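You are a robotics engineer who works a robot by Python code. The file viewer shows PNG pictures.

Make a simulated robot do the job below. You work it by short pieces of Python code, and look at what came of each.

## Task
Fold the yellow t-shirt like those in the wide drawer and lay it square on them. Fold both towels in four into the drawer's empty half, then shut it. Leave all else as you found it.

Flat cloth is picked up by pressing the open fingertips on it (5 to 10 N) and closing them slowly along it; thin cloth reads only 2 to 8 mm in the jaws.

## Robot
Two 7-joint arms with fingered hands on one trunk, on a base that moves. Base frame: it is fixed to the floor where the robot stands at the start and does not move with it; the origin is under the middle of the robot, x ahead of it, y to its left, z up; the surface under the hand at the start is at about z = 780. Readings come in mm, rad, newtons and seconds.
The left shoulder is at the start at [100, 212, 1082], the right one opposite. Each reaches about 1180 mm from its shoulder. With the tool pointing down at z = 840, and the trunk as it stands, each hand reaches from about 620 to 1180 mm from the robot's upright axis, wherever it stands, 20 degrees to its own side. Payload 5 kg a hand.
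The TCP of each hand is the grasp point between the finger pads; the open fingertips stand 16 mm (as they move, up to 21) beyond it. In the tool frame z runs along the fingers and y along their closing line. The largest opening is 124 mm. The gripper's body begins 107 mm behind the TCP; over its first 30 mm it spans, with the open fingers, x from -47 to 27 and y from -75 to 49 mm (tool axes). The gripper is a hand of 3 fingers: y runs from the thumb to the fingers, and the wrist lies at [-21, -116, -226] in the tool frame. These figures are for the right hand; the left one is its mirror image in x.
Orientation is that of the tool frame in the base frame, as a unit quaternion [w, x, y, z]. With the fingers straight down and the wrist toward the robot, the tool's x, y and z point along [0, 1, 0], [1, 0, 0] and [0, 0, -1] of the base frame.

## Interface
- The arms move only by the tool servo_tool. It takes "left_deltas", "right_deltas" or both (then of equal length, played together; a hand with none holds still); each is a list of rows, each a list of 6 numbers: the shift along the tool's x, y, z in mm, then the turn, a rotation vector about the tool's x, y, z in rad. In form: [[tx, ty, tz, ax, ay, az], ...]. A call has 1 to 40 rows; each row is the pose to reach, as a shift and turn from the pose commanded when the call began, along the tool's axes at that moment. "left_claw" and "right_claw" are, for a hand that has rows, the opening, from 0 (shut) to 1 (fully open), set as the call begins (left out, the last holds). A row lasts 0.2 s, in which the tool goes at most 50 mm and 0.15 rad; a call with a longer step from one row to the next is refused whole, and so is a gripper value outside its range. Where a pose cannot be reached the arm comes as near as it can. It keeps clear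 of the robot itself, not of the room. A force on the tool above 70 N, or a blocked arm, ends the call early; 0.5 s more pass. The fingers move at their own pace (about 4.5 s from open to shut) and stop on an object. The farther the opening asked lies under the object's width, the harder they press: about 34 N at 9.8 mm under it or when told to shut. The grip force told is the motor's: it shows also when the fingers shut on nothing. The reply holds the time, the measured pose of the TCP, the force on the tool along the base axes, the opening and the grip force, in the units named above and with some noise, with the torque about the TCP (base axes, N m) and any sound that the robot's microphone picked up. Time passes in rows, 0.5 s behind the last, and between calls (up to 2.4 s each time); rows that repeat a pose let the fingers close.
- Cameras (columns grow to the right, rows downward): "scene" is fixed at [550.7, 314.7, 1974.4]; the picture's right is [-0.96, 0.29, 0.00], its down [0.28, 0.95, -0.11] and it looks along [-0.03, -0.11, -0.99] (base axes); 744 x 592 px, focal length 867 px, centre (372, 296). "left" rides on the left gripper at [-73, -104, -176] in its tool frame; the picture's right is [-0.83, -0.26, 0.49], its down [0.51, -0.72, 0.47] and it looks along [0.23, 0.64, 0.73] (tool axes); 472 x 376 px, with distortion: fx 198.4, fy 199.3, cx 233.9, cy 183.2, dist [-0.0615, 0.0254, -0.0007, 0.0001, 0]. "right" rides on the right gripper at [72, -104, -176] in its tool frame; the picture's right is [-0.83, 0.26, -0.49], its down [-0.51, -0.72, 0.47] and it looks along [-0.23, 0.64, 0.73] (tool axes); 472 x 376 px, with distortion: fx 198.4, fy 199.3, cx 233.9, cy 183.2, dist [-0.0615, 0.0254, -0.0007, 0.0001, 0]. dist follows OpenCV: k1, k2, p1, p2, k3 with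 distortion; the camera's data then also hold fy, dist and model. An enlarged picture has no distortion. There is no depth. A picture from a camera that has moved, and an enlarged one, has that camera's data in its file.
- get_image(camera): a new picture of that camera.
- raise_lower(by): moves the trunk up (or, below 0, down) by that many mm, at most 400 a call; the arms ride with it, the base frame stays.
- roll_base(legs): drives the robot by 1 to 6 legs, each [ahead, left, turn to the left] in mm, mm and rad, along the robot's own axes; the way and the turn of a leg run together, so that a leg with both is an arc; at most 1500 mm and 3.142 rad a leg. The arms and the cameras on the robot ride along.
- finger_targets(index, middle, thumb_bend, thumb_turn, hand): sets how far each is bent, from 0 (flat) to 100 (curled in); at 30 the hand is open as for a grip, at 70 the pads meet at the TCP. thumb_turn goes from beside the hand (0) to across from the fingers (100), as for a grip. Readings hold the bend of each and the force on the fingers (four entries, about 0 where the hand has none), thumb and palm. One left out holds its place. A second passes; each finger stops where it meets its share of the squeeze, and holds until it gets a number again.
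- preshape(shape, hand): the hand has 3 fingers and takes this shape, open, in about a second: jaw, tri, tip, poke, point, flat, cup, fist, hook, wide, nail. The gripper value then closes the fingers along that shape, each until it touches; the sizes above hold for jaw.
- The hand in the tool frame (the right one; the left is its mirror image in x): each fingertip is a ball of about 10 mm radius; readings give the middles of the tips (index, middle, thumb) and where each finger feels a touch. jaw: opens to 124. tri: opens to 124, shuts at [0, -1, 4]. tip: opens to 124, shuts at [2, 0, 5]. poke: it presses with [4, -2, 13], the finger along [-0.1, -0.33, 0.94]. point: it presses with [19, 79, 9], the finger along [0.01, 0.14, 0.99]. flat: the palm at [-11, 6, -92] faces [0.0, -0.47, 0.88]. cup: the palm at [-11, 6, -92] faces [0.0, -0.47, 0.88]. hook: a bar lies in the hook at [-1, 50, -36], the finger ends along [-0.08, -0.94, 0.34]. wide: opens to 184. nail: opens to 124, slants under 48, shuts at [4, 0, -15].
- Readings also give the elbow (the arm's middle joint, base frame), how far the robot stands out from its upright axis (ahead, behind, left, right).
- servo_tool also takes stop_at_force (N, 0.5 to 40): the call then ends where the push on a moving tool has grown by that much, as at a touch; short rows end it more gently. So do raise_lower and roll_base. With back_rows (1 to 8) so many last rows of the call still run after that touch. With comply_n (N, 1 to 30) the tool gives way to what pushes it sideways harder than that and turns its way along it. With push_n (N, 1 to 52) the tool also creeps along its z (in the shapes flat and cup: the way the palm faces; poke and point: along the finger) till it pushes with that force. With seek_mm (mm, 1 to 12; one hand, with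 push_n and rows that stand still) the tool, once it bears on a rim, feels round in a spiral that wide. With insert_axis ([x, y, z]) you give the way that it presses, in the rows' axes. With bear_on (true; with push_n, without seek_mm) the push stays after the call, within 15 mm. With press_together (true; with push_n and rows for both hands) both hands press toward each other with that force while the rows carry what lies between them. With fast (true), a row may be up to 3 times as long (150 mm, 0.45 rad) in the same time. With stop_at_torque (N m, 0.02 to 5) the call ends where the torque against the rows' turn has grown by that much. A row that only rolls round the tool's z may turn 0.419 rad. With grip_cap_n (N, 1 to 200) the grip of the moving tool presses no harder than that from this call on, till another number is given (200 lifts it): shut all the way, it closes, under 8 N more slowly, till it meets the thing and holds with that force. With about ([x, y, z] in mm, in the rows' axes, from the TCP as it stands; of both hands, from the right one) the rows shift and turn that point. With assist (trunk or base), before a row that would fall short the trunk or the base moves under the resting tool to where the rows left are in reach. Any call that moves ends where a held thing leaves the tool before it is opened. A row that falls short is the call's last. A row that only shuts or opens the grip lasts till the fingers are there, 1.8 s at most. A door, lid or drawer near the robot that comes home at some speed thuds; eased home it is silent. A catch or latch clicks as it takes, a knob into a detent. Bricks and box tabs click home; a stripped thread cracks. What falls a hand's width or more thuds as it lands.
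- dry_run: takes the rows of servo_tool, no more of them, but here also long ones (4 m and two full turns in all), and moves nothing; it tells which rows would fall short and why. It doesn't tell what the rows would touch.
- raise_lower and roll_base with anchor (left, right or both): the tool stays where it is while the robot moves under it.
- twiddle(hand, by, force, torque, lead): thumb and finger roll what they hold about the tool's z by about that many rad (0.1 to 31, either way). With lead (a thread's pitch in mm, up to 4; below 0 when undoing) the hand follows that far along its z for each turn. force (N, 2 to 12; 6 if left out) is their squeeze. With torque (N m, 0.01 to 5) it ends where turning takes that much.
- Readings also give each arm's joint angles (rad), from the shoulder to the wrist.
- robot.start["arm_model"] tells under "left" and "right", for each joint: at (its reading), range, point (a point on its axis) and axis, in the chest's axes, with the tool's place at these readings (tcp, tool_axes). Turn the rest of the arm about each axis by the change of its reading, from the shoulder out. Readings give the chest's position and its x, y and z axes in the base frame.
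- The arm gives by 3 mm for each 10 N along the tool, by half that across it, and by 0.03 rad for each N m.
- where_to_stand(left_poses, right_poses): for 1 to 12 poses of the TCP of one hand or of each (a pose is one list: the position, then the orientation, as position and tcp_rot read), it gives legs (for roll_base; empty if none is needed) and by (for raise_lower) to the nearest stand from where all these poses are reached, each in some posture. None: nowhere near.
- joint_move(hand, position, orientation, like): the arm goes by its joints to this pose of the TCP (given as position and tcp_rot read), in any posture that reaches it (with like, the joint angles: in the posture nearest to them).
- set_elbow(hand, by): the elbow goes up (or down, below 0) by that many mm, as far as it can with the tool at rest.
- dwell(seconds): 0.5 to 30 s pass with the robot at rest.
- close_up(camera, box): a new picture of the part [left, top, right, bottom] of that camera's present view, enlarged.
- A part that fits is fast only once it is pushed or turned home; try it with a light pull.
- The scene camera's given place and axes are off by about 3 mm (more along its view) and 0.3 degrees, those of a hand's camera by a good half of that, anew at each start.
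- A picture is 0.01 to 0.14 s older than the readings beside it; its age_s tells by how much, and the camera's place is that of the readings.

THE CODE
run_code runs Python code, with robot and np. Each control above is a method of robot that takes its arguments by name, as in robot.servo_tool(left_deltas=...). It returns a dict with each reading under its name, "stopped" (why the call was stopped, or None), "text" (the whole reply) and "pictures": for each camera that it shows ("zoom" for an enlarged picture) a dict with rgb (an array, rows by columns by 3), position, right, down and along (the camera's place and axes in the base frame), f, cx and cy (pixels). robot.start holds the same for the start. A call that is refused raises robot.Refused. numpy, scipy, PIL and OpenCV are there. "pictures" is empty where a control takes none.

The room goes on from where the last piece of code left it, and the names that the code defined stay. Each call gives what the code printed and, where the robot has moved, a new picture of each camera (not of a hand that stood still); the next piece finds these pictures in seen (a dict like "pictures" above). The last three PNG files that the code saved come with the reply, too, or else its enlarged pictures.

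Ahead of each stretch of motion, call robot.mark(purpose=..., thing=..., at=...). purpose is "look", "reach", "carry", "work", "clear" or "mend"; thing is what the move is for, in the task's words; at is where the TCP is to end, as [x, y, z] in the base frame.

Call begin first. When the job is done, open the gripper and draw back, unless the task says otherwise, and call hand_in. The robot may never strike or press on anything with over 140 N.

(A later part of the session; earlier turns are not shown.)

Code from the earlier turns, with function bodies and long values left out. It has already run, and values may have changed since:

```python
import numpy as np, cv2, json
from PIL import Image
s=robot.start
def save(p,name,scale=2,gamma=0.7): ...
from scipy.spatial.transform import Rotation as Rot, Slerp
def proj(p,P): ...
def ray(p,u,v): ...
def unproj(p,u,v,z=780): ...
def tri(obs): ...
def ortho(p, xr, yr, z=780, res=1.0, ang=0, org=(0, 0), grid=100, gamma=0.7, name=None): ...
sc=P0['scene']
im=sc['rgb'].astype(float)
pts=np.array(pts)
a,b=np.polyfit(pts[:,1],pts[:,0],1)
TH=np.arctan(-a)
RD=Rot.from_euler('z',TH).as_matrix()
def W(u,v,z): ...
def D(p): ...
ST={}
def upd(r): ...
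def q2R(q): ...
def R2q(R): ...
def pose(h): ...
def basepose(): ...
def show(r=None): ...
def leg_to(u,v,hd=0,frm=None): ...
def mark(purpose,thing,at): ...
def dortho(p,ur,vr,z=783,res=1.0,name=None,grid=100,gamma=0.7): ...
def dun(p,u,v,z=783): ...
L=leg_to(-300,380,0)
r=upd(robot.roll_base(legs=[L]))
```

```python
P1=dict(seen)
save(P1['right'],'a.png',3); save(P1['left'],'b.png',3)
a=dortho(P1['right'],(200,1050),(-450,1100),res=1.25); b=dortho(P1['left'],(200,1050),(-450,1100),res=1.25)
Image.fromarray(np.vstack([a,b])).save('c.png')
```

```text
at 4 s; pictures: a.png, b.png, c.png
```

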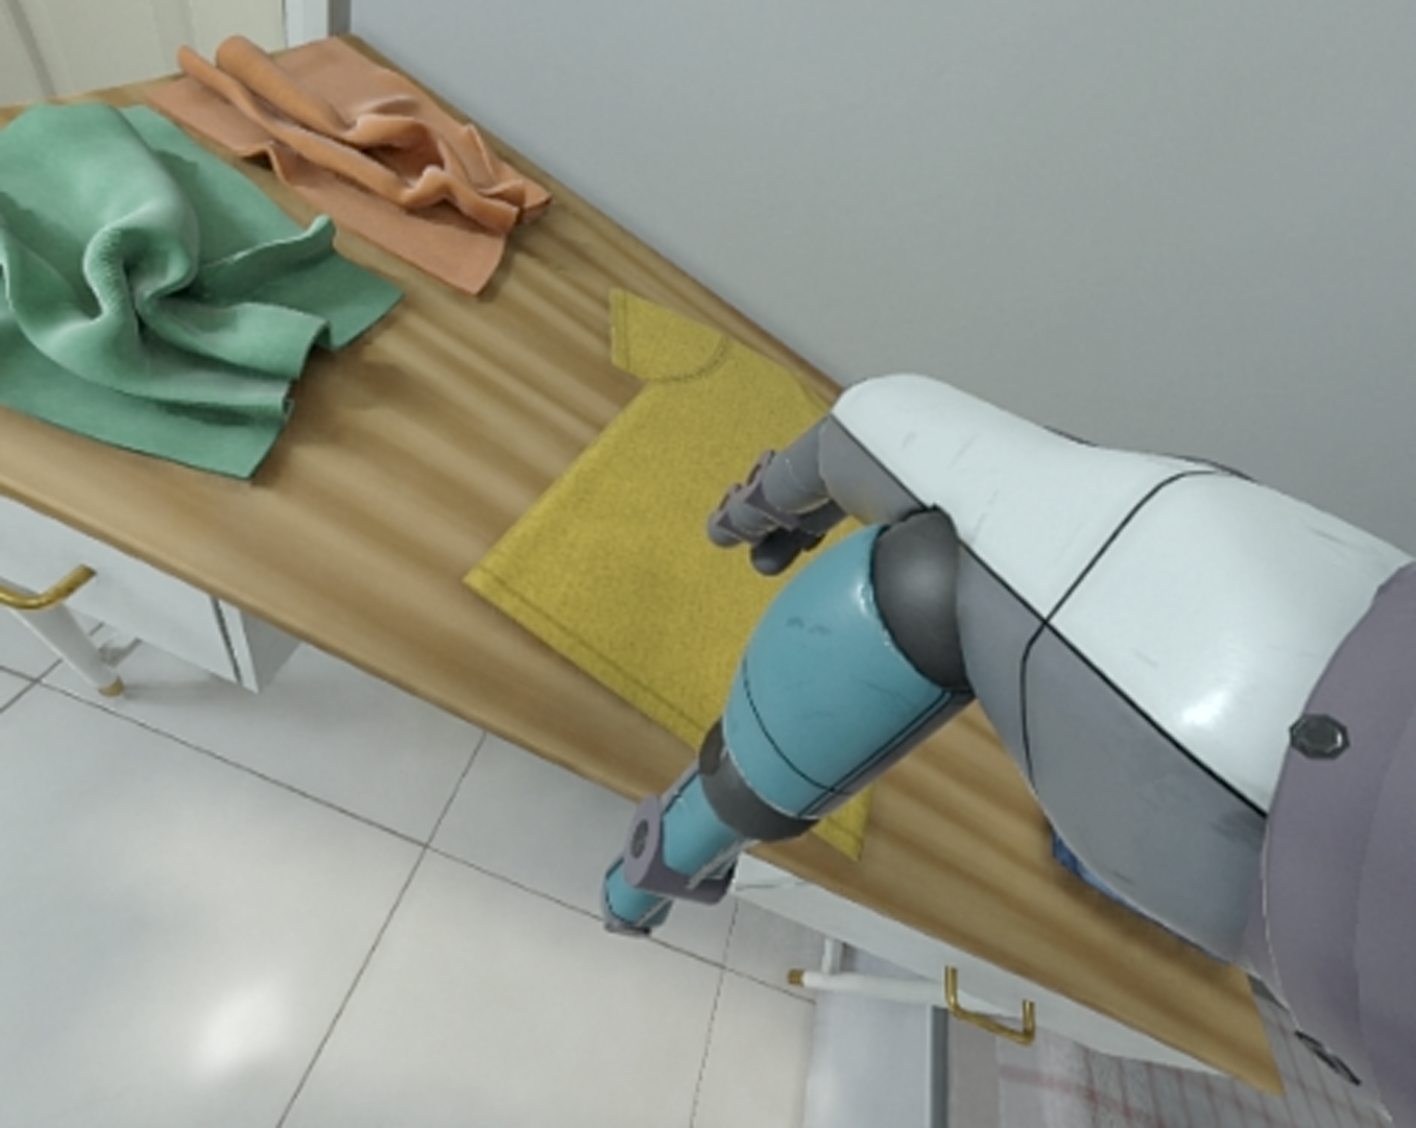

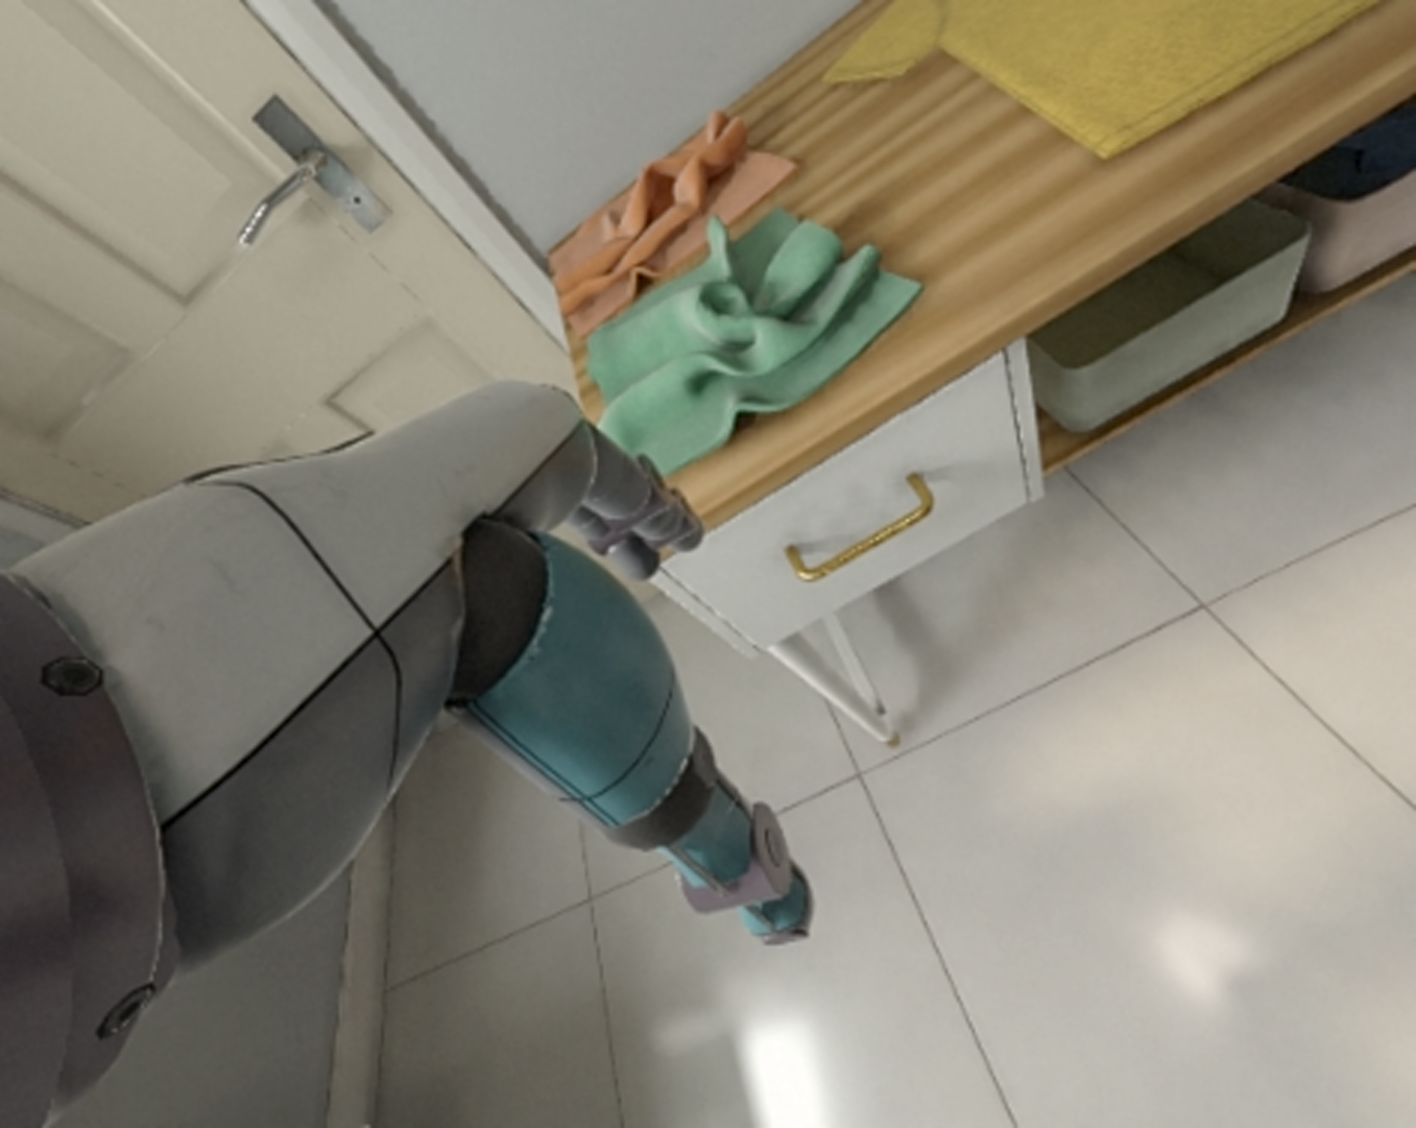

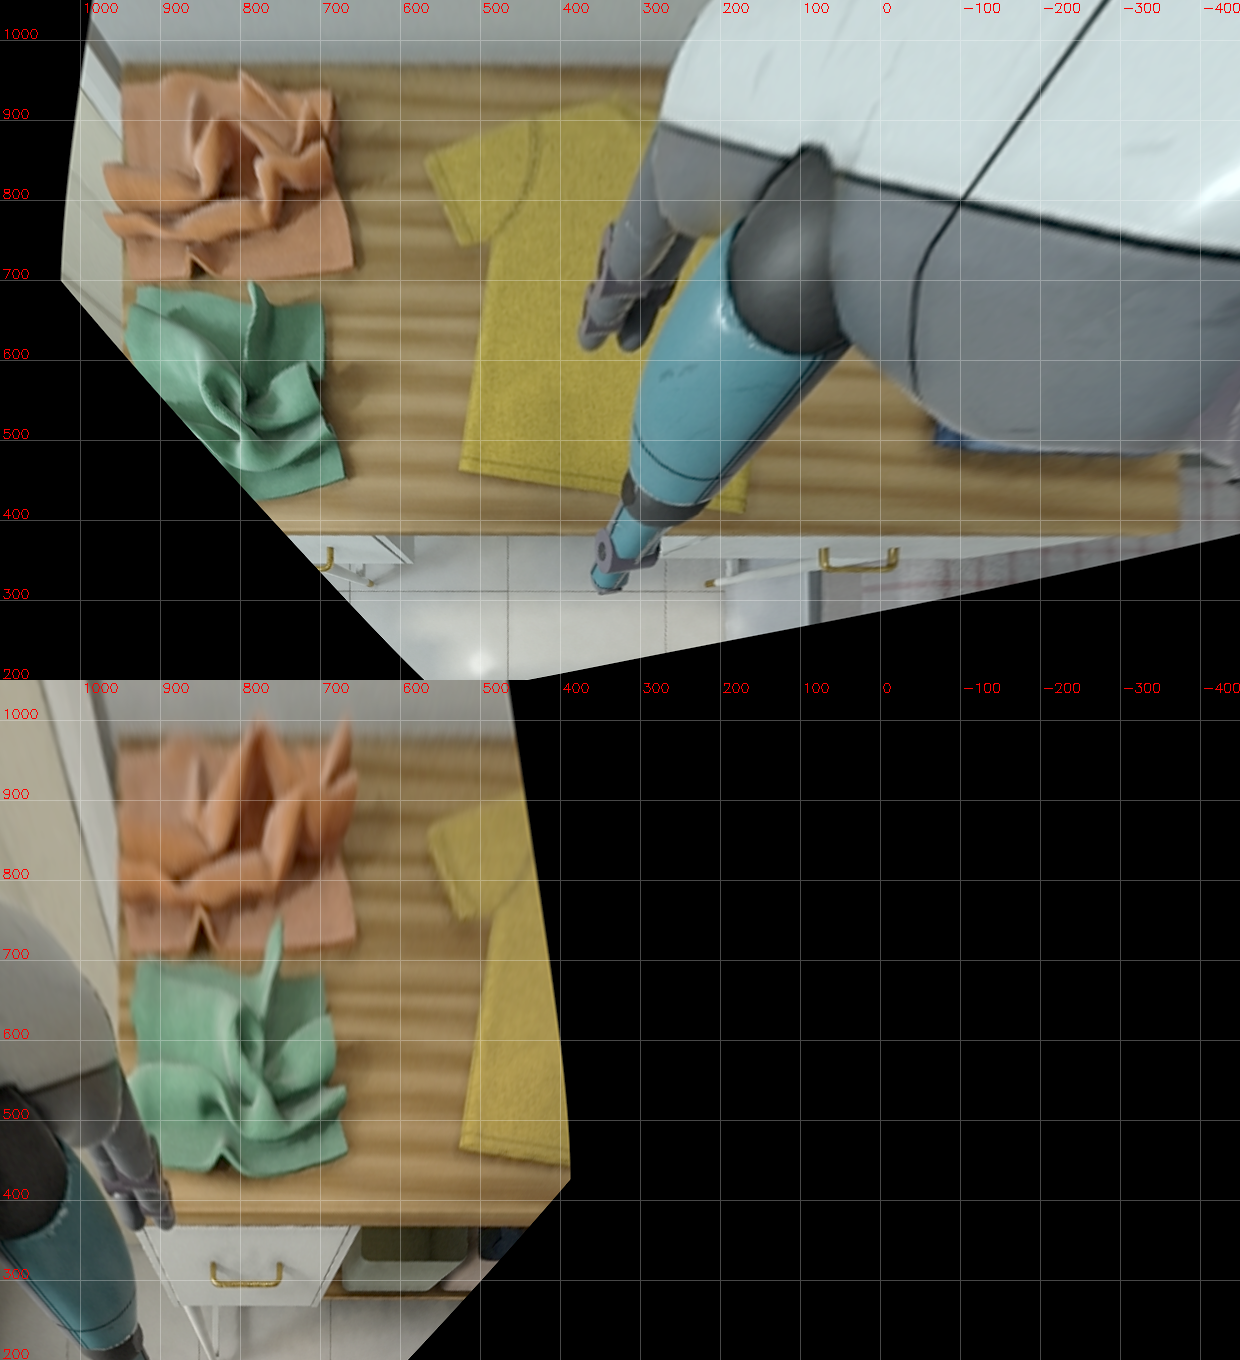

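```python
zs=robot.close_up(camera='scene',box=[370,105,480,205])['pictures']['zoom']; save(zs,'a.png',1.5)
zr=robot.close_up(camera='right',box=[235,270,435,376])['pictures']['zoom']; save(zr,'b.png',3)
zr2=robot.close_up(camera='right',box=[300,310,360,358])['pictures']['zoom']; save(zr2,'c.png',2)
```

```text
at 4 s; pictures: a.png, b.png, c.png
```

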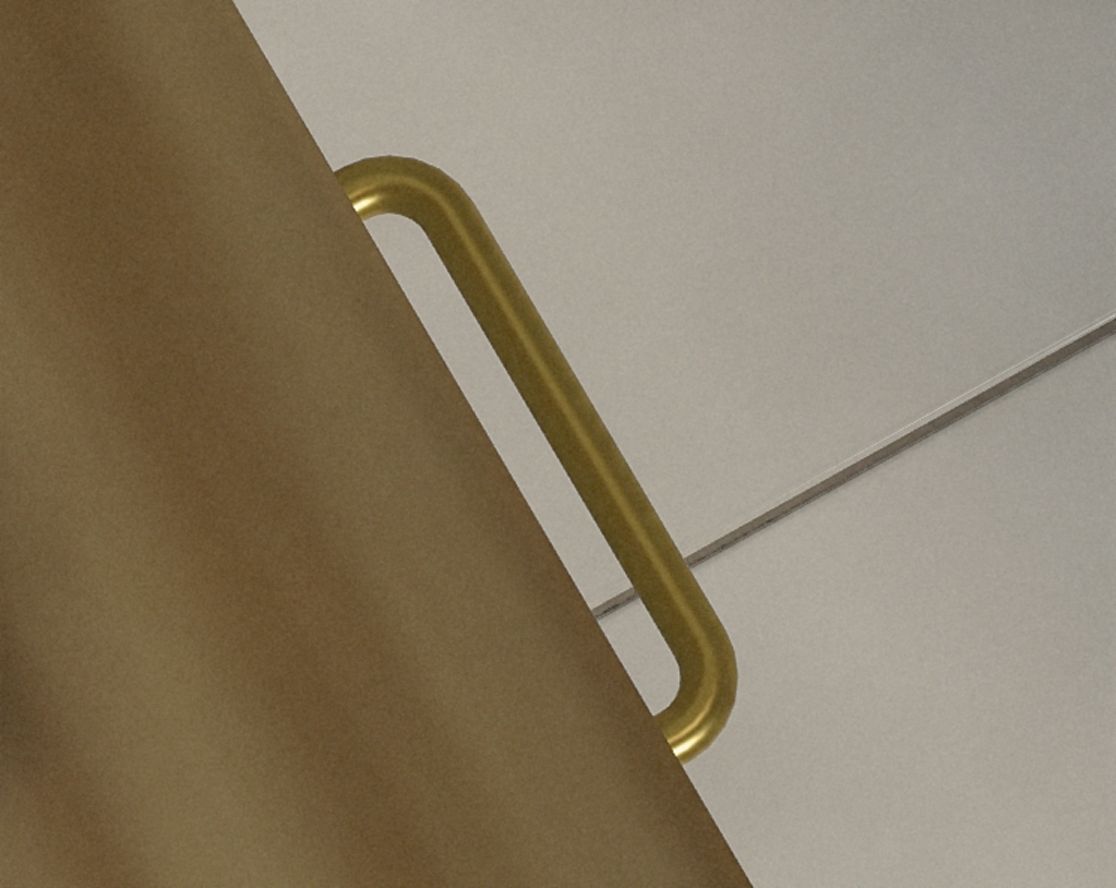

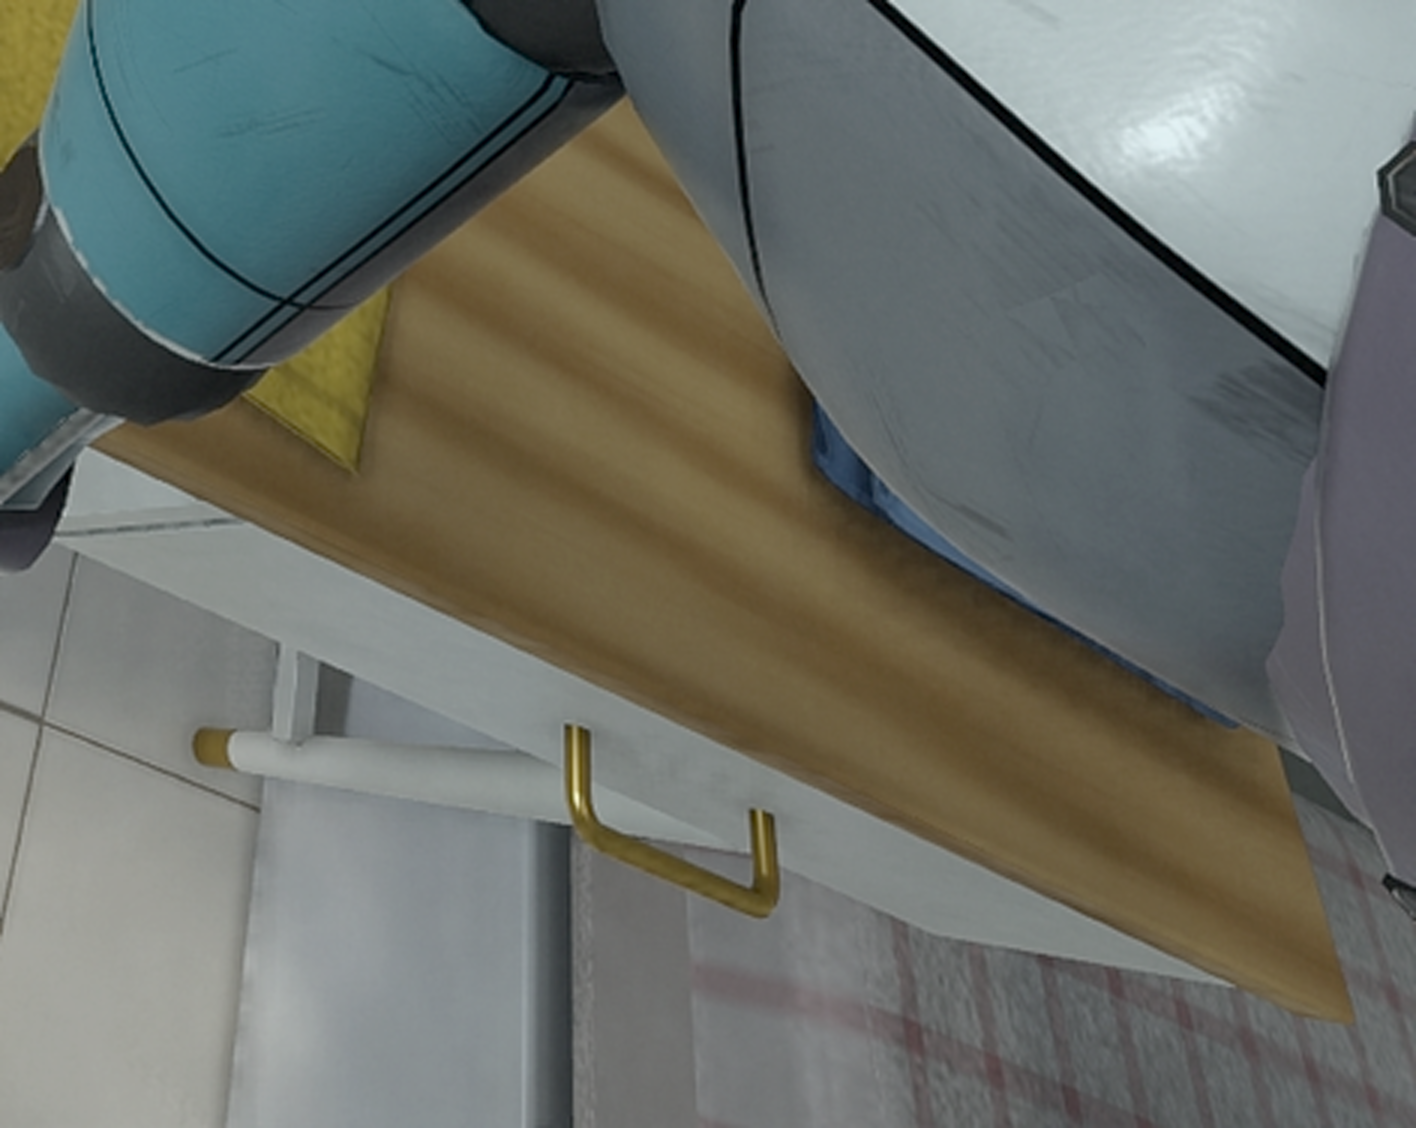

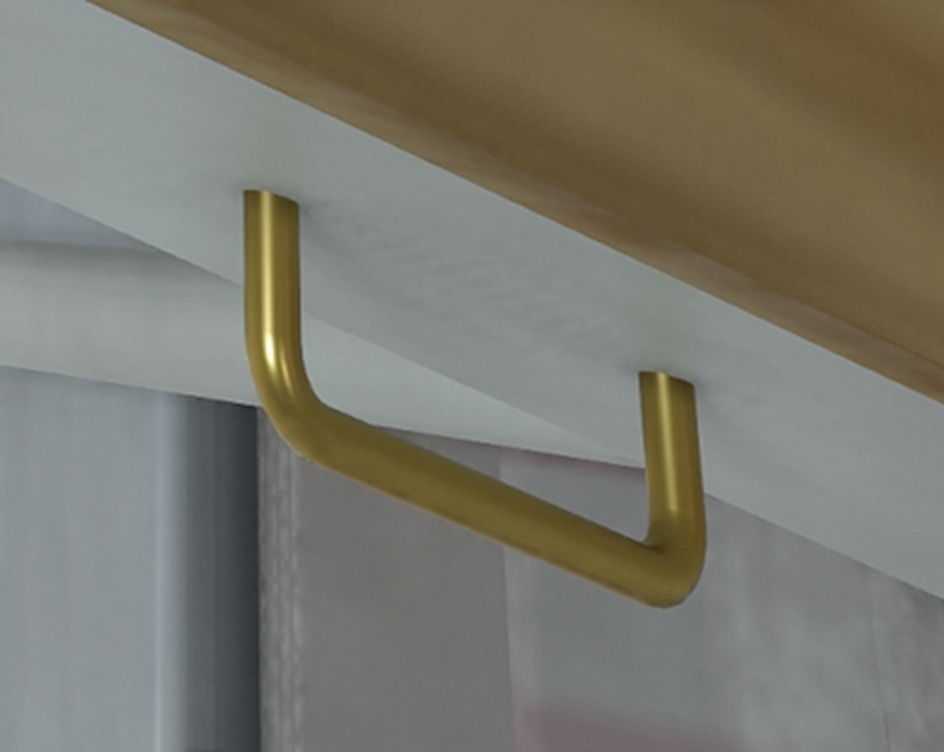

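```python
def dtri(obs):
    X,e=tri(obs); return D(X).round(1),e
# virtual corners
print(dtri([(zs,414/1.5,152/1.5),(zr2,683/2,594/2)]))
print(dtri([(zs,732/1.5,704/1.5),(zr2,274/2,419/2)]))
def on_u(p,a,b,u):
    d=D(ray(p,a,b)); o=D(p['position']); return (o+d*(u-o[0])/d[0]).round(0)
for z in (660,670,680):
    print(z,dun(zr2,271/2,195/2,z).round(0),dun(zr2,667/2,378/2,z).round(0),dun(zs,572/1.5,428/1.5,z).round(0),dun(zr2,490/2,510/2,z).round(0))
for a,b in[(58,538),(243,520),(935,935),(1230,985)]: print(on_u(zr,a/3,b/3,390))
L1=P1['left']
for a,b in[(1005,352),(1030,500),(757,650),(913,478),(790,548)]: print(on_u(L1,a/3,b/3,385))
print(dtri([(L1,913/3,478/3),(P1['right'],88/3,573/3)]))
print(dtri([(L1,1043/3,497/3),(P1['right'],257/3,692/3)]))
print(dtri([(L1,1105/3,157/3),(P1['right'],463/3,580/3),(P1['scene'],596,569)]))
```

```text
(array([ 354.8, -149.5,  684.9]), [array([-4.3,  5.6]), array([2.7, 5.6])])
(array([355.3, -38.4, 686.7]), [array([-1.5,  2.2]), array([0.9, 2. ])])
660 [397. -68. 660.] [ 397. -182.  660.] [ 349. -100.  660.] [ 361. -127.  660.]
670 [395. -57. 670.] [ 394. -169.  670.] [351. -98. 670.] [ 359. -114.  670.]
680 [392. -45. 680.] [ 392. -156.  680.] [353. -95. 680.] [ 357. -102.  680.]
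[390. 183. 626.]
[390. 186. 749.]
[ 390. -367.  615.]
[ 390. -365.  745.]
[385. 653. 760.]
[385. 653. 579.]
[385. 933. 584.]
[385. 738. 694.]
[385. 845. 697.]
(array([390.5, 735.7, 684.2]), [array([0.6, 0.2]), array([-0.1, -0.7])])
(array([394.3, 635.9, 555.3]), [array([0.1, 0. ]), array([-0. , -0.1])])
(array([461.8, 528.2, 786.5]), [array([ 0.3, -0.3]), array([-1.1, -0.8]), array([-0.9, -1.5])])
at 4 s; pictures: none, as the robot has not moved
```

```python
from scipy.interpolate import CubicSpline, PchipInterpolator
from scipy.spatial.transform import RotationSpline
R_DOWN=np.array([[0,1,0],[1,0,0],[0,0,-1.]]).T
def ori(yaw=0,pitch=0,roll=0):
    # degrees; yaw about vertical (left +); pitch>0: fingers swing ahead (toward tool +y); roll>0: fingers swing toward tool +x
    return Rot.from_euler('z',yaw,degrees=True).as_matrix()@Rot.from_euler('y',-pitch,degrees=True).as_matrix()@Rot.from_euler('x',roll,degrees=True).as_matrix()@R_DOWN
def dense(p0,R0,wps,n=60):
    Ps=[np.array(p0,float)];Rs=[R0]
    for w in wps:
        Ps.append(np.array(w[0],float)); Rs.append(w[1] if w[1] is not None else Rs[-1])
    return Ps,Rs
def make_path(starts,wpss,step=42,astep=0.12,ease=True,nmin=1):
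    # starts: {hand:(p,R)}; wpss: {hand:[(p,R),...]} same number of waypoints; returns {hand:[(p,R)]}
    data={h:dense(*starts[h],wpss[h]) for h in wpss}
    K=len(next(iter(data.values()))[0])
    seg=np.zeros(K-1)
    for h,(Ps,Rs) in data.items():
        for i in range(K-1):
            seg[i]=max(seg[i],np.linalg.norm(Ps[i+1]-Ps[i])/step,Rot.from_matrix(Rs[i].T@Rs[i+1]).magnitude()/astep,1e-3)
    t=np.r_[0,np.cumsum(seg)]
    tt=np.linspace(0,t[-1],600); cur={}; ds=np.zeros(599)
    for h,(Ps,Rs) in data.items():
        fp=PchipInterpolator(t,np.array(Ps)) if K>2 else (lambda x,Ps=Ps:Ps[0]+np.multiply.outer(np.asarray(x)/t[-1],Ps[1]-Ps[0]))
        fr=Slerp(t,Rot.from_matrix(np.array(Rs))); cur[h]=(fp,fr)
        P=fp(tt);R=fr(tt)
        ds=np.maximum(ds,np.maximum(np.linalg.norm(np.diff(P,axis=0),axis=1)/step,(R[:-1].inv()*R[1:]).magnitude()/astep))
    S=np.r_[0,np.cumsum(ds+1e-9)]; T=S[-1]
    n=max(int(np.ceil(T+(1.0 if ease and T>1.2 else 0))),nmin,1)
    w=np.ones(n)
    if ease and n>=3: w[0]=0.55;w[-1]=0.45
    ss=np.cumsum(w)/w.sum()*T
    ts=np.clip(np.interp(ss,S,tt),0,t[-1])
    return {h:[(np.array(cur[h][0](x)),cur[h][1](x).as_matrix()) for x in ts] for h in cur}
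def to_rows(start,path):
    p0,R0=start
    return [[float(a) for a in np.r_[R0.T@(p-p0),Rot.from_matrix(R0.T@R).as_rotvec()]] for p,R in path]
def dry(left=None,right=None,starts=None):
    kw={}
    for h,w in(('left',left),('right',right)):
        if w is not None:
            Ps,Rs=dense(*pose(h),w); kw[h+'_deltas']=to_rows(pose(h),list(zip(Ps[1:],Rs[1:])))
    r=robot.dry_run(**kw); return r
def go(left=None,right=None,step=42,astep=0.12,hold=0,ease=True,nmin=1,starts=None,test=False,quiet=False,**kw):
    wp={h:w for h,w in(('left',left),('right',right)) if w is not None}
    st={h:(starts[h] if starts and h in starts else pose(h)) for h in wp}
    path=make_path(st,wp,step,astep,ease,nmin)
    for h in wp: 
        path[h]+= [path[h][-1]]*hold
        kw[h+'_deltas']=to_rows(st[h],path[h])
    if test:
        r=robot.dry_run(**{k:v for k,v in kw.items() if k.endswith('deltas')}); print(len(path[h]),'rows:',r['text']); return r
    r=upd(robot.servo_tool(**kw))
    if not quiet: 
        show(r); ex=[l for l in r['text'].split('\n') if not any(l.startswith(k) for k in('left_','right_','clock','trunk','robot x','stands','chest'))]
        if ex: print(ex)
    return r
RH=ori(0,70)
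print(RH.round(2))
BAR=np.array([355,-94,686.])
tcpH=BAR-RH@np.array([-1,50,-36]); print(tcpH)
r=go(right=[((300,250,900),ori(0,25)),(tcpH+[-70,0,60],RH),(tcpH+[0,0,40],RH),(tcpH,RH),(tcpH-[380,0,0],RH)],test=True)
print({k:v for k,v in r.items() if k!='text'})
```

```text
[[ 0.    0.34  0.94]
 [ 1.    0.    0.  ]
 [ 0.    0.94 -0.34]]
[371.72792718 -93.         626.7026438 ]
28 rows: right hand would fall short: row 4, 5, 6, 7, 8, 9, 10, 11, 12, 13, 14, 15, 16, 17, 18, 19, 20, 21, 22, 23, 24, 25, 26, 27, 28 (row 4: joint 4 at its end (1 is at the shoulder); short by 6.0 mm and 0.017 rad; another posture of the arm reaches the last pose; with assist the robot looks for a place from which the rows are in reach)
right fingertips at the last pose, as now bent (base frame): [[38.0, -78.0, 692.0], [45.0, -102.0, 692.0], [-9.0, -98.0, 558.0]]
{'stopped': None, 'right hand would fall short': 'row 4, 5, 6, 7, 8, 9, 10, 11, 12, 13, 14, 15, 16, 17, 18, 19, 20, 21, 22, 23, 24, 25, 26, 27, 28 (row 4: joint 4 at its end (1 is at the shoulder); short by 6.0 mm and 0.017 rad; another posture of the arm reaches the last pose; with assist the robot looks for a place from which the rows are in reach)', 'right fingertips at the last pose, as now bent (base frame)': [[38.0, -78.0, 692.0], [45.0, -102.0, 692.0], [-9.0, -98.0, 558.0]], 'pictures': {}}
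at 4 s; pictures: scene
```

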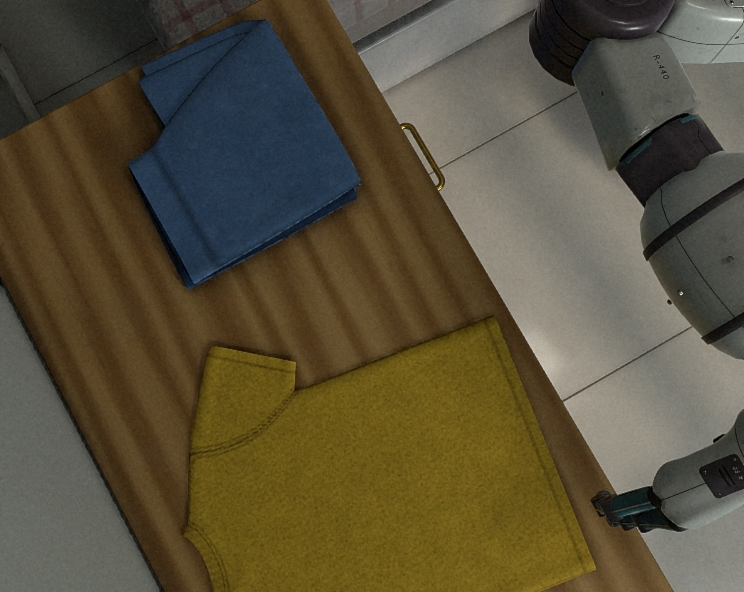

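```python
AM=robot.start['arm_model']
def chest():
    return D(ST['chest position']), RD.T@np.array(ST['chest axes']).T
def fk(h,q,ch=None):
    m=AM[h]; R=np.eye(3); t=np.zeros(3); pts=[];axs=[]
    for i in range(7):
        a=np.array(m['axis'][i]);a=a/np.linalg.norm(a);p=np.array(m['point'][i])
        pts.append(R@p+t);axs.append(R@a)
        Ri=Rot.from_rotvec(a*(q[i]-m['at'][i])).as_matrix()
        t=R@(p-Ri@p)+t; R=R@Ri
    T=np.array(m['tool_axes']).T; U,_,Vt=np.linalg.svd(T); T=U@Vt
    c,C=ch if ch is not None else chest()
    return c+C@(R@np.array(m['tcp'])+t), C@R@T, c+np.array(pts)@C.T, np.array(axs)@C.T
def ik(h,p,R,q0,ch=None,it=60,mid=0.02):
    q=np.array(q0,float); rg=np.array(AM[h]['range']); qm=rg.mean(1); sp=(rg[:,1]-rg[:,0])/2
    for k in range(it):
        pp,RR,pts,axs=fk(h,q,ch)
        e=np.r_[(p-pp)/300,Rot.from_matrix(R@RR.T).as_rotvec()]
        if np.linalg.norm(e)<2e-4 and k>2: break
        J=np.vstack([np.cross(axs,pp-pts).T/300,axs.T])
        Jp=J.T@np.linalg.inv(J@J.T+1e-3*np.eye(6))
        x=(q-qm)/sp
        dq=Jp@e+(np.eye(7)-Jp@J)@(-mid*x**3*3 if k<6 else np.zeros(7))
        dq*=min(1,0.3/np.abs(dq).max()); q=np.clip(q+dq,rg[:,0]+0.03,rg[:,1]-0.03)
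    return q,np.linalg.norm(e[:3])*300,np.linalg.norm(e[3:]),pts
for h in('left','right'):
    p,R,pts,axs=fk(h,ST[h+'_joint angles']); print(h,p.round(0),pose(h)[0].round(0)); print(pts.round(0))
    print(np.linalg.norm(pts[3]-pts[1]),np.linalg.norm(pts[5]-pts[3]),np.linalg.norm(pts[5]-pts[1]), R.T@(pts[5]-p), R.T@(pts[6]-p))
def sim(h,wps,q0=None,start=None,ch=None,every=3):
    st=start if start is not None else pose(h)
    path=make_path({h:st},{h:wps})[h]; q=np.array(q0 if q0 is not None else ST[h+'_joint angles'])
    for i,(p,R) in enumerate(path):
        q,ep,er,pts=ik(h,p,R,q,ch)
        if i%every==0 or i==len(path)-1 or ep>3: print(i,p.round(0),'q',q.round(2),'err %.0f %.2f'%(ep,er),'elb',pts[3].round(0),'wr',pts[5].round(0))
    return q
wp=[((420,150,930),ori(0,10)),((370,-60,830),ori(0,45)),(tcpH+[-50,0,70],RH),(tcpH+[0,0,40],RH),(tcpH,RH),(tcpH-[380,0,0],RH)]
sim('right',wp)
r=go(right=wp,test=True)
```

```text
left [204. 868. 899.] [204. 868. 899.]
[[-198.  507. 1083.]
 [-197.  590. 1082.]
 [-223.  715. 1016.]
 [-253. 1018.  872.]
 [-132.  998.  951.]
 [  88.  889. 1124.]
 [ 121.  889. 1081.]]
479.84587743796783 443.089024574452 414.9620962290072 [  21.3288878  -115.84058924 -225.46894857] [  21.35192517  -82.73680314 -181.59329912]
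right [369. 421. 988.] [368. 421. 989.]
[[-199.  251. 1083.]
 [-200.  167. 1083.]
 [ -76.   96. 1101.]
 [ 228.  -38. 1153.]
 [ 260.  102. 1178.]
 [ 253.  400. 1214.]
 [ 286.  400. 1170.]]
479.7864620767681 443.13104742431443 526.3370105584717 [ -21.31580114 -115.8284037  -225.54875398] [ -21.35343943  -82.66787404 -181.6093684 ]
0 [377. 400. 987.] q [ 2.34  0.56 -1.42  2.1   1.13 -1.67  1.49] err 0 0.00 elb [ 219.  -58. 1147.] wr [ 258.  379. 1211.]
3 [409. 280. 966.] q [ 2.26  0.82 -1.4   2.18  1.01 -1.55  1.32] err 0 0.00 elb [ 150. -160. 1109.] wr [ 273.  259. 1180.]
6 [420. 160. 933.] q [ 2.13  1.09 -1.35  2.23  0.9  -1.36  1.16] err 0 0.00 elb [  51. -242. 1072.] wr [ 268.  139. 1136.]
9 [406.  42. 895.] q [ 1.89  1.42 -1.32  2.33  0.5  -0.97  1.23] err 0 0.00 elb [-100. -302. 1058.] wr [ 204.   20. 1048.]
12 [372. -57. 834.] q [ 1.62  1.65 -1.46  2.29 -0.49 -0.7   1.97] err 0 0.00 elb [-203. -313. 1088.] wr [132. -79. 916.]
15 [328. -90. 728.] q [ 1.39  1.53 -1.67  2.08 -1.31 -1.17  2.54] err 0 0.00 elb [-167. -310. 1039.] wr [  74. -111.  725.]
18 [372. -93. 642.] q [ 1.26  1.3  -1.61  1.78 -1.43 -1.31  2.65] err 0 0.00 elb [-108. -285.  950.] wr [ 120. -114.  610.]
21 [261. -93. 627.] q [ 1.06  1.38 -1.59  1.88 -1.52 -1.47  2.64] err 0 0.00 elb [-151. -296.  966.] wr [  10. -114.  595.]
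24 [136. -93. 627.] q [ 0.84  1.45 -1.6   1.97 -1.64 -1.68  2.62] err 0 0.00 elb [-185. -304.  990.] wr [-116. -114.  595.]
27 [ 11. -93. 627.] q [ 0.61  1.46 -1.63  1.98 -1.77 -1.9   2.58] err 0 0.00 elb [-207. -304.  994.] wr [-241. -114.  595.]
28 [ -8. -93. 627.] q [ 0.56  1.46 -1.62  1.98 -1.79 -1.93  2.58] err 0 0.00 elb [-211. -304.  992.] wr [-260. -114.  595.]
29 rows: every row is in reach
right fingertips at the last pose, as now bent (base frame): [[38.0, -78.0, 692.0], [45.0, -102.0, 692.0], [-9.0, -98.0, 558.0]]
at 4 s; pictures: scene
```

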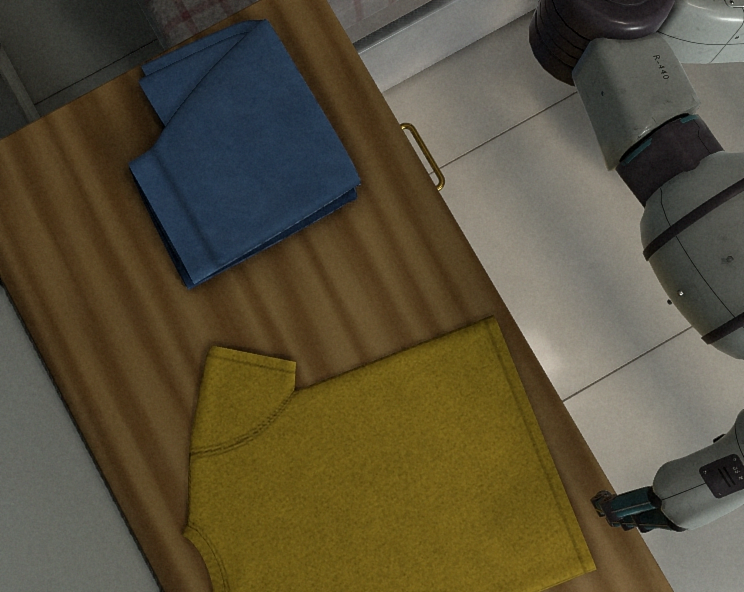

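```python
mark('reach','wide drawer handle',tcpH)
r=upd(robot.preshape(shape='hook',hand='right')); print(ST['right_fingertips'],ST['right_bend'],ST['right_opening'])
wp=[((420,150,930),ori(0,10)),((355,-60,830),ori(0,45)),(tcpH+[-65,0,48],RH)]
r=go(right=wp)
```

```text
[[12.0, 42.7, -19.0], [-14.4, 48.1, -11.1], [61.3, 60.3, -51.7]] [58.0, 50.0, 70.0, 18.0] 40.0
stopped: None | sound: []
left p [204.5 867.6 899.1] z [ 0.  0. -1.] y [ 1. -0.  0.] F [ 0.1 -0.  -0.1] open 123.8 grip 0.0 elb [-253. 1019.  874.] q [ 0.25  1.05  0.84  2.37  1.21 -1.59  0.37]
right p [308.1 -93.2 674. ] z [ 0.94  0.   -0.34] y [ 0.34 -0.    0.94] F [0.2 0.1 0.7] open 40.0 grip 0.1 elb [-116. -300. 1006.] q [ 1.64  1.4  -2.1   1.94 -1.41 -1.45  2.63]
base [-2.98048e+02  3.77051e+02 -8.00000e-03] chest [-214.  378. 1094.] trunk [-271.0, 292.0] t 10.4
["right joints allow a turn about the tool's z of: [0.698, -1.92]"]
at 10 s; pictures: scene, right
```

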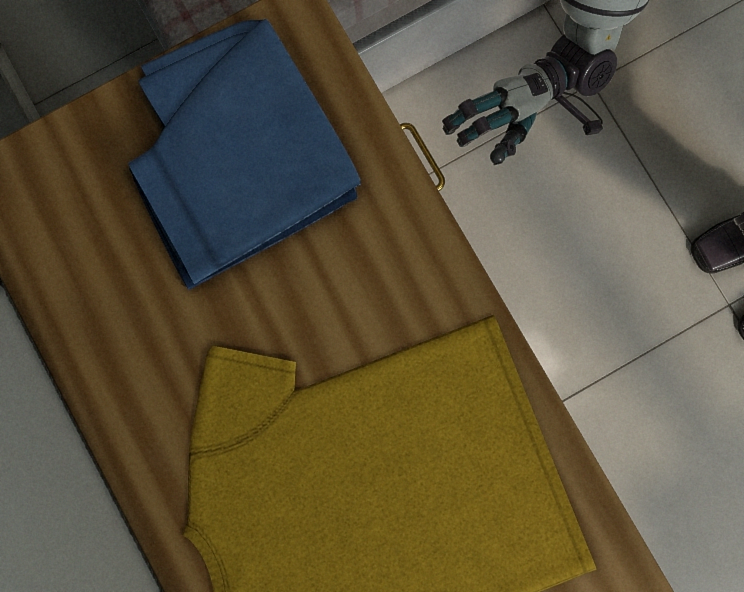

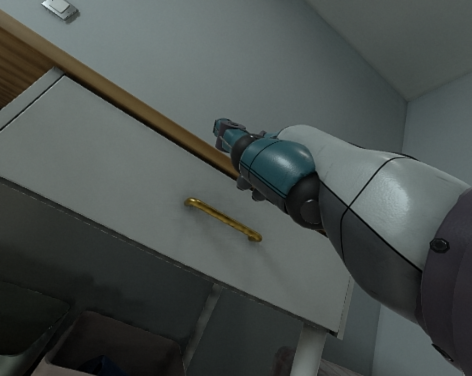

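```python
zr3=robot.close_up(camera='right',box=[165,175,285,260])['pictures']['zoom']; save(zr3,'a.png',2.5)
for P in[(355,-38,686),(355,-150,686),(391,-38,686),(391,-150,686)]: print(proj(zr3,W(*P))*2.5)
save(seen['right'],'b.png',3)
```

```text
[236.1431148  261.97430667]
[934.38117969 649.18150168]
[195.48269035 295.24142288]
[822.48193863 638.18081747]
at 10 s; pictures: a.png, b.png
```

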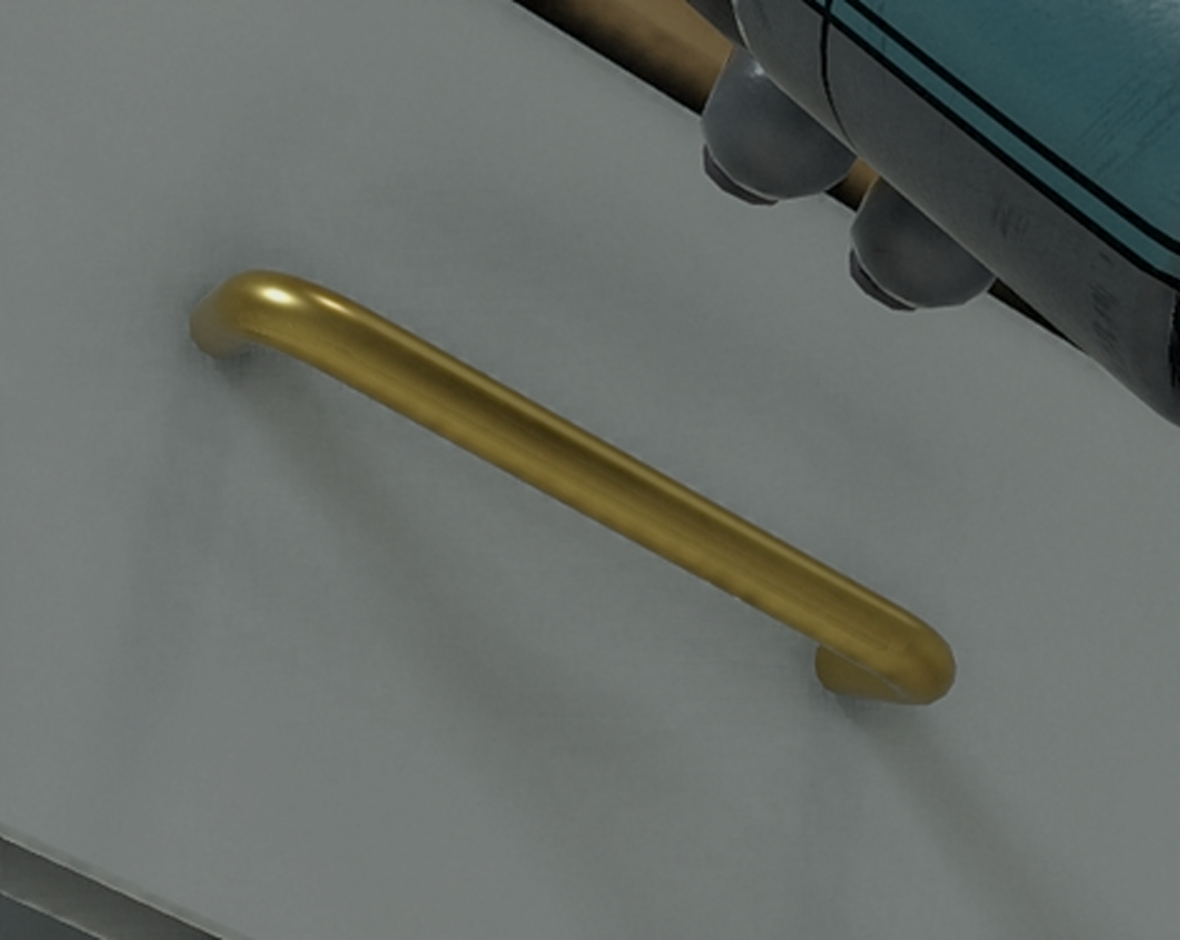

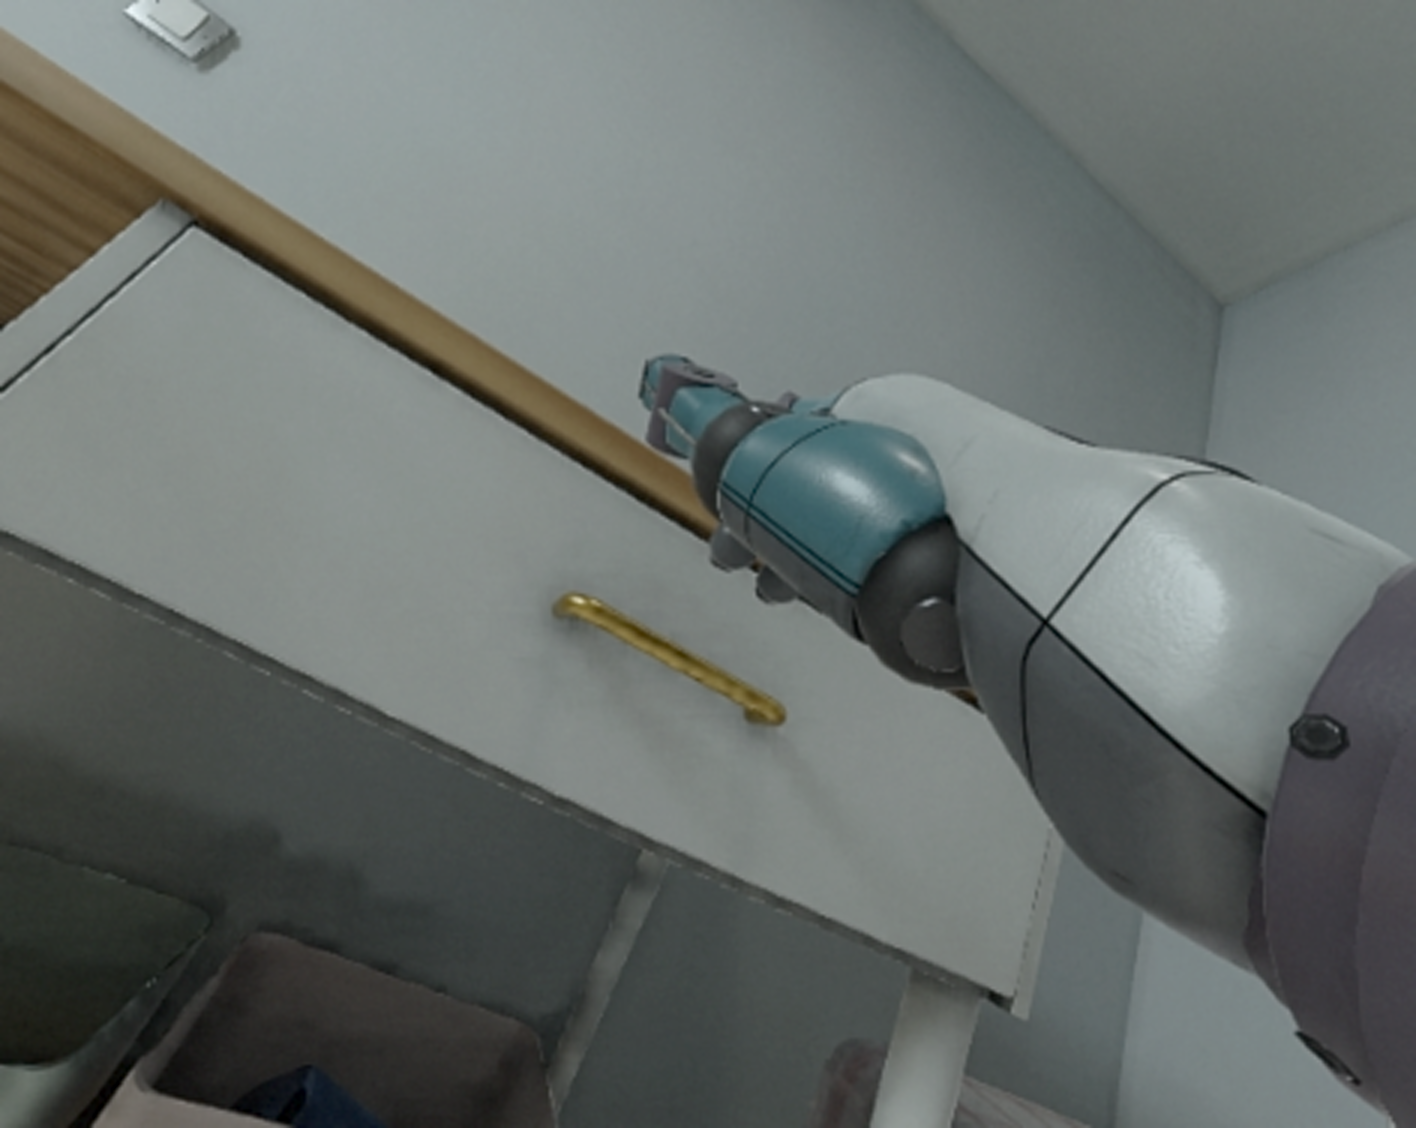

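```python
BAR=np.array([355,-86,682.]); tcpH=BAR-RH@np.array([-1,50,-36])
r=go(right=[(tcpH+[-12,0,38],RH),(tcpH+[0,0,26],RH)],step=25,quiet=True)
r=go(right=[(tcpH+[0,0,-6],RH)],step=8,stop_at_force=8)
print(ST['right_fingertips'],ST['right_finger forces'])
zr3=robot.close_up(camera='right',box=[165,120,325,250])['pictures']['zoom']; save(zr3,'a.png',2.5)
zs=robot.close_up(camera='scene',box=[370,105,480,205])['pictures']['zoom']; save(zs,'b.png',1.2)
```

```text
stopped: stopped in row 6 (right hand): the force on the tool changed by as much as was asked; the commanded pose now lies on the row's line, as far along as the tool got | sound: []
left p [204.2 867.9 899.1] z [ 0.  0. -1.] y [ 1. -0.  0.] F [ 0.   0.  -0.2] open 123.8 grip 0.1 elb [-254. 1018.  874.] q [ 0.25  1.05  0.84  2.37  1.21 -1.58  0.37]
right p [372.7 -85.  621.3] z [ 0.94  0.   -0.34] y [ 0.34 -0.    0.94] F [0.6 0.2 6.5] open 39.8 grip 0.0 elb [ -54. -273.  960.] q [ 1.6   1.22 -2.06  1.74 -1.34 -1.46  2.67]
base [-2.98048e+02  3.77051e+02 -8.00000e-03] chest [-215.  379. 1095.] trunk [-272.0, 292.0] t 14.6
["right joints allow a turn about the tool's z of: [0.698, -2.094]", "stopped in row 6 (right hand): the force on the tool changed by as much as was asked; the commanded pose now lies on the row's line, as far along as the tool got"]
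[[12.2, 42.7, -19.3], [-13.3, 46.1, -13.4], [61.8, 59.2, -50.6]] [7.2, 3.4, 0.1, 0.1, 0.1, 0.1]
at 15 s; pictures: scene, right, a.png, b.png
```

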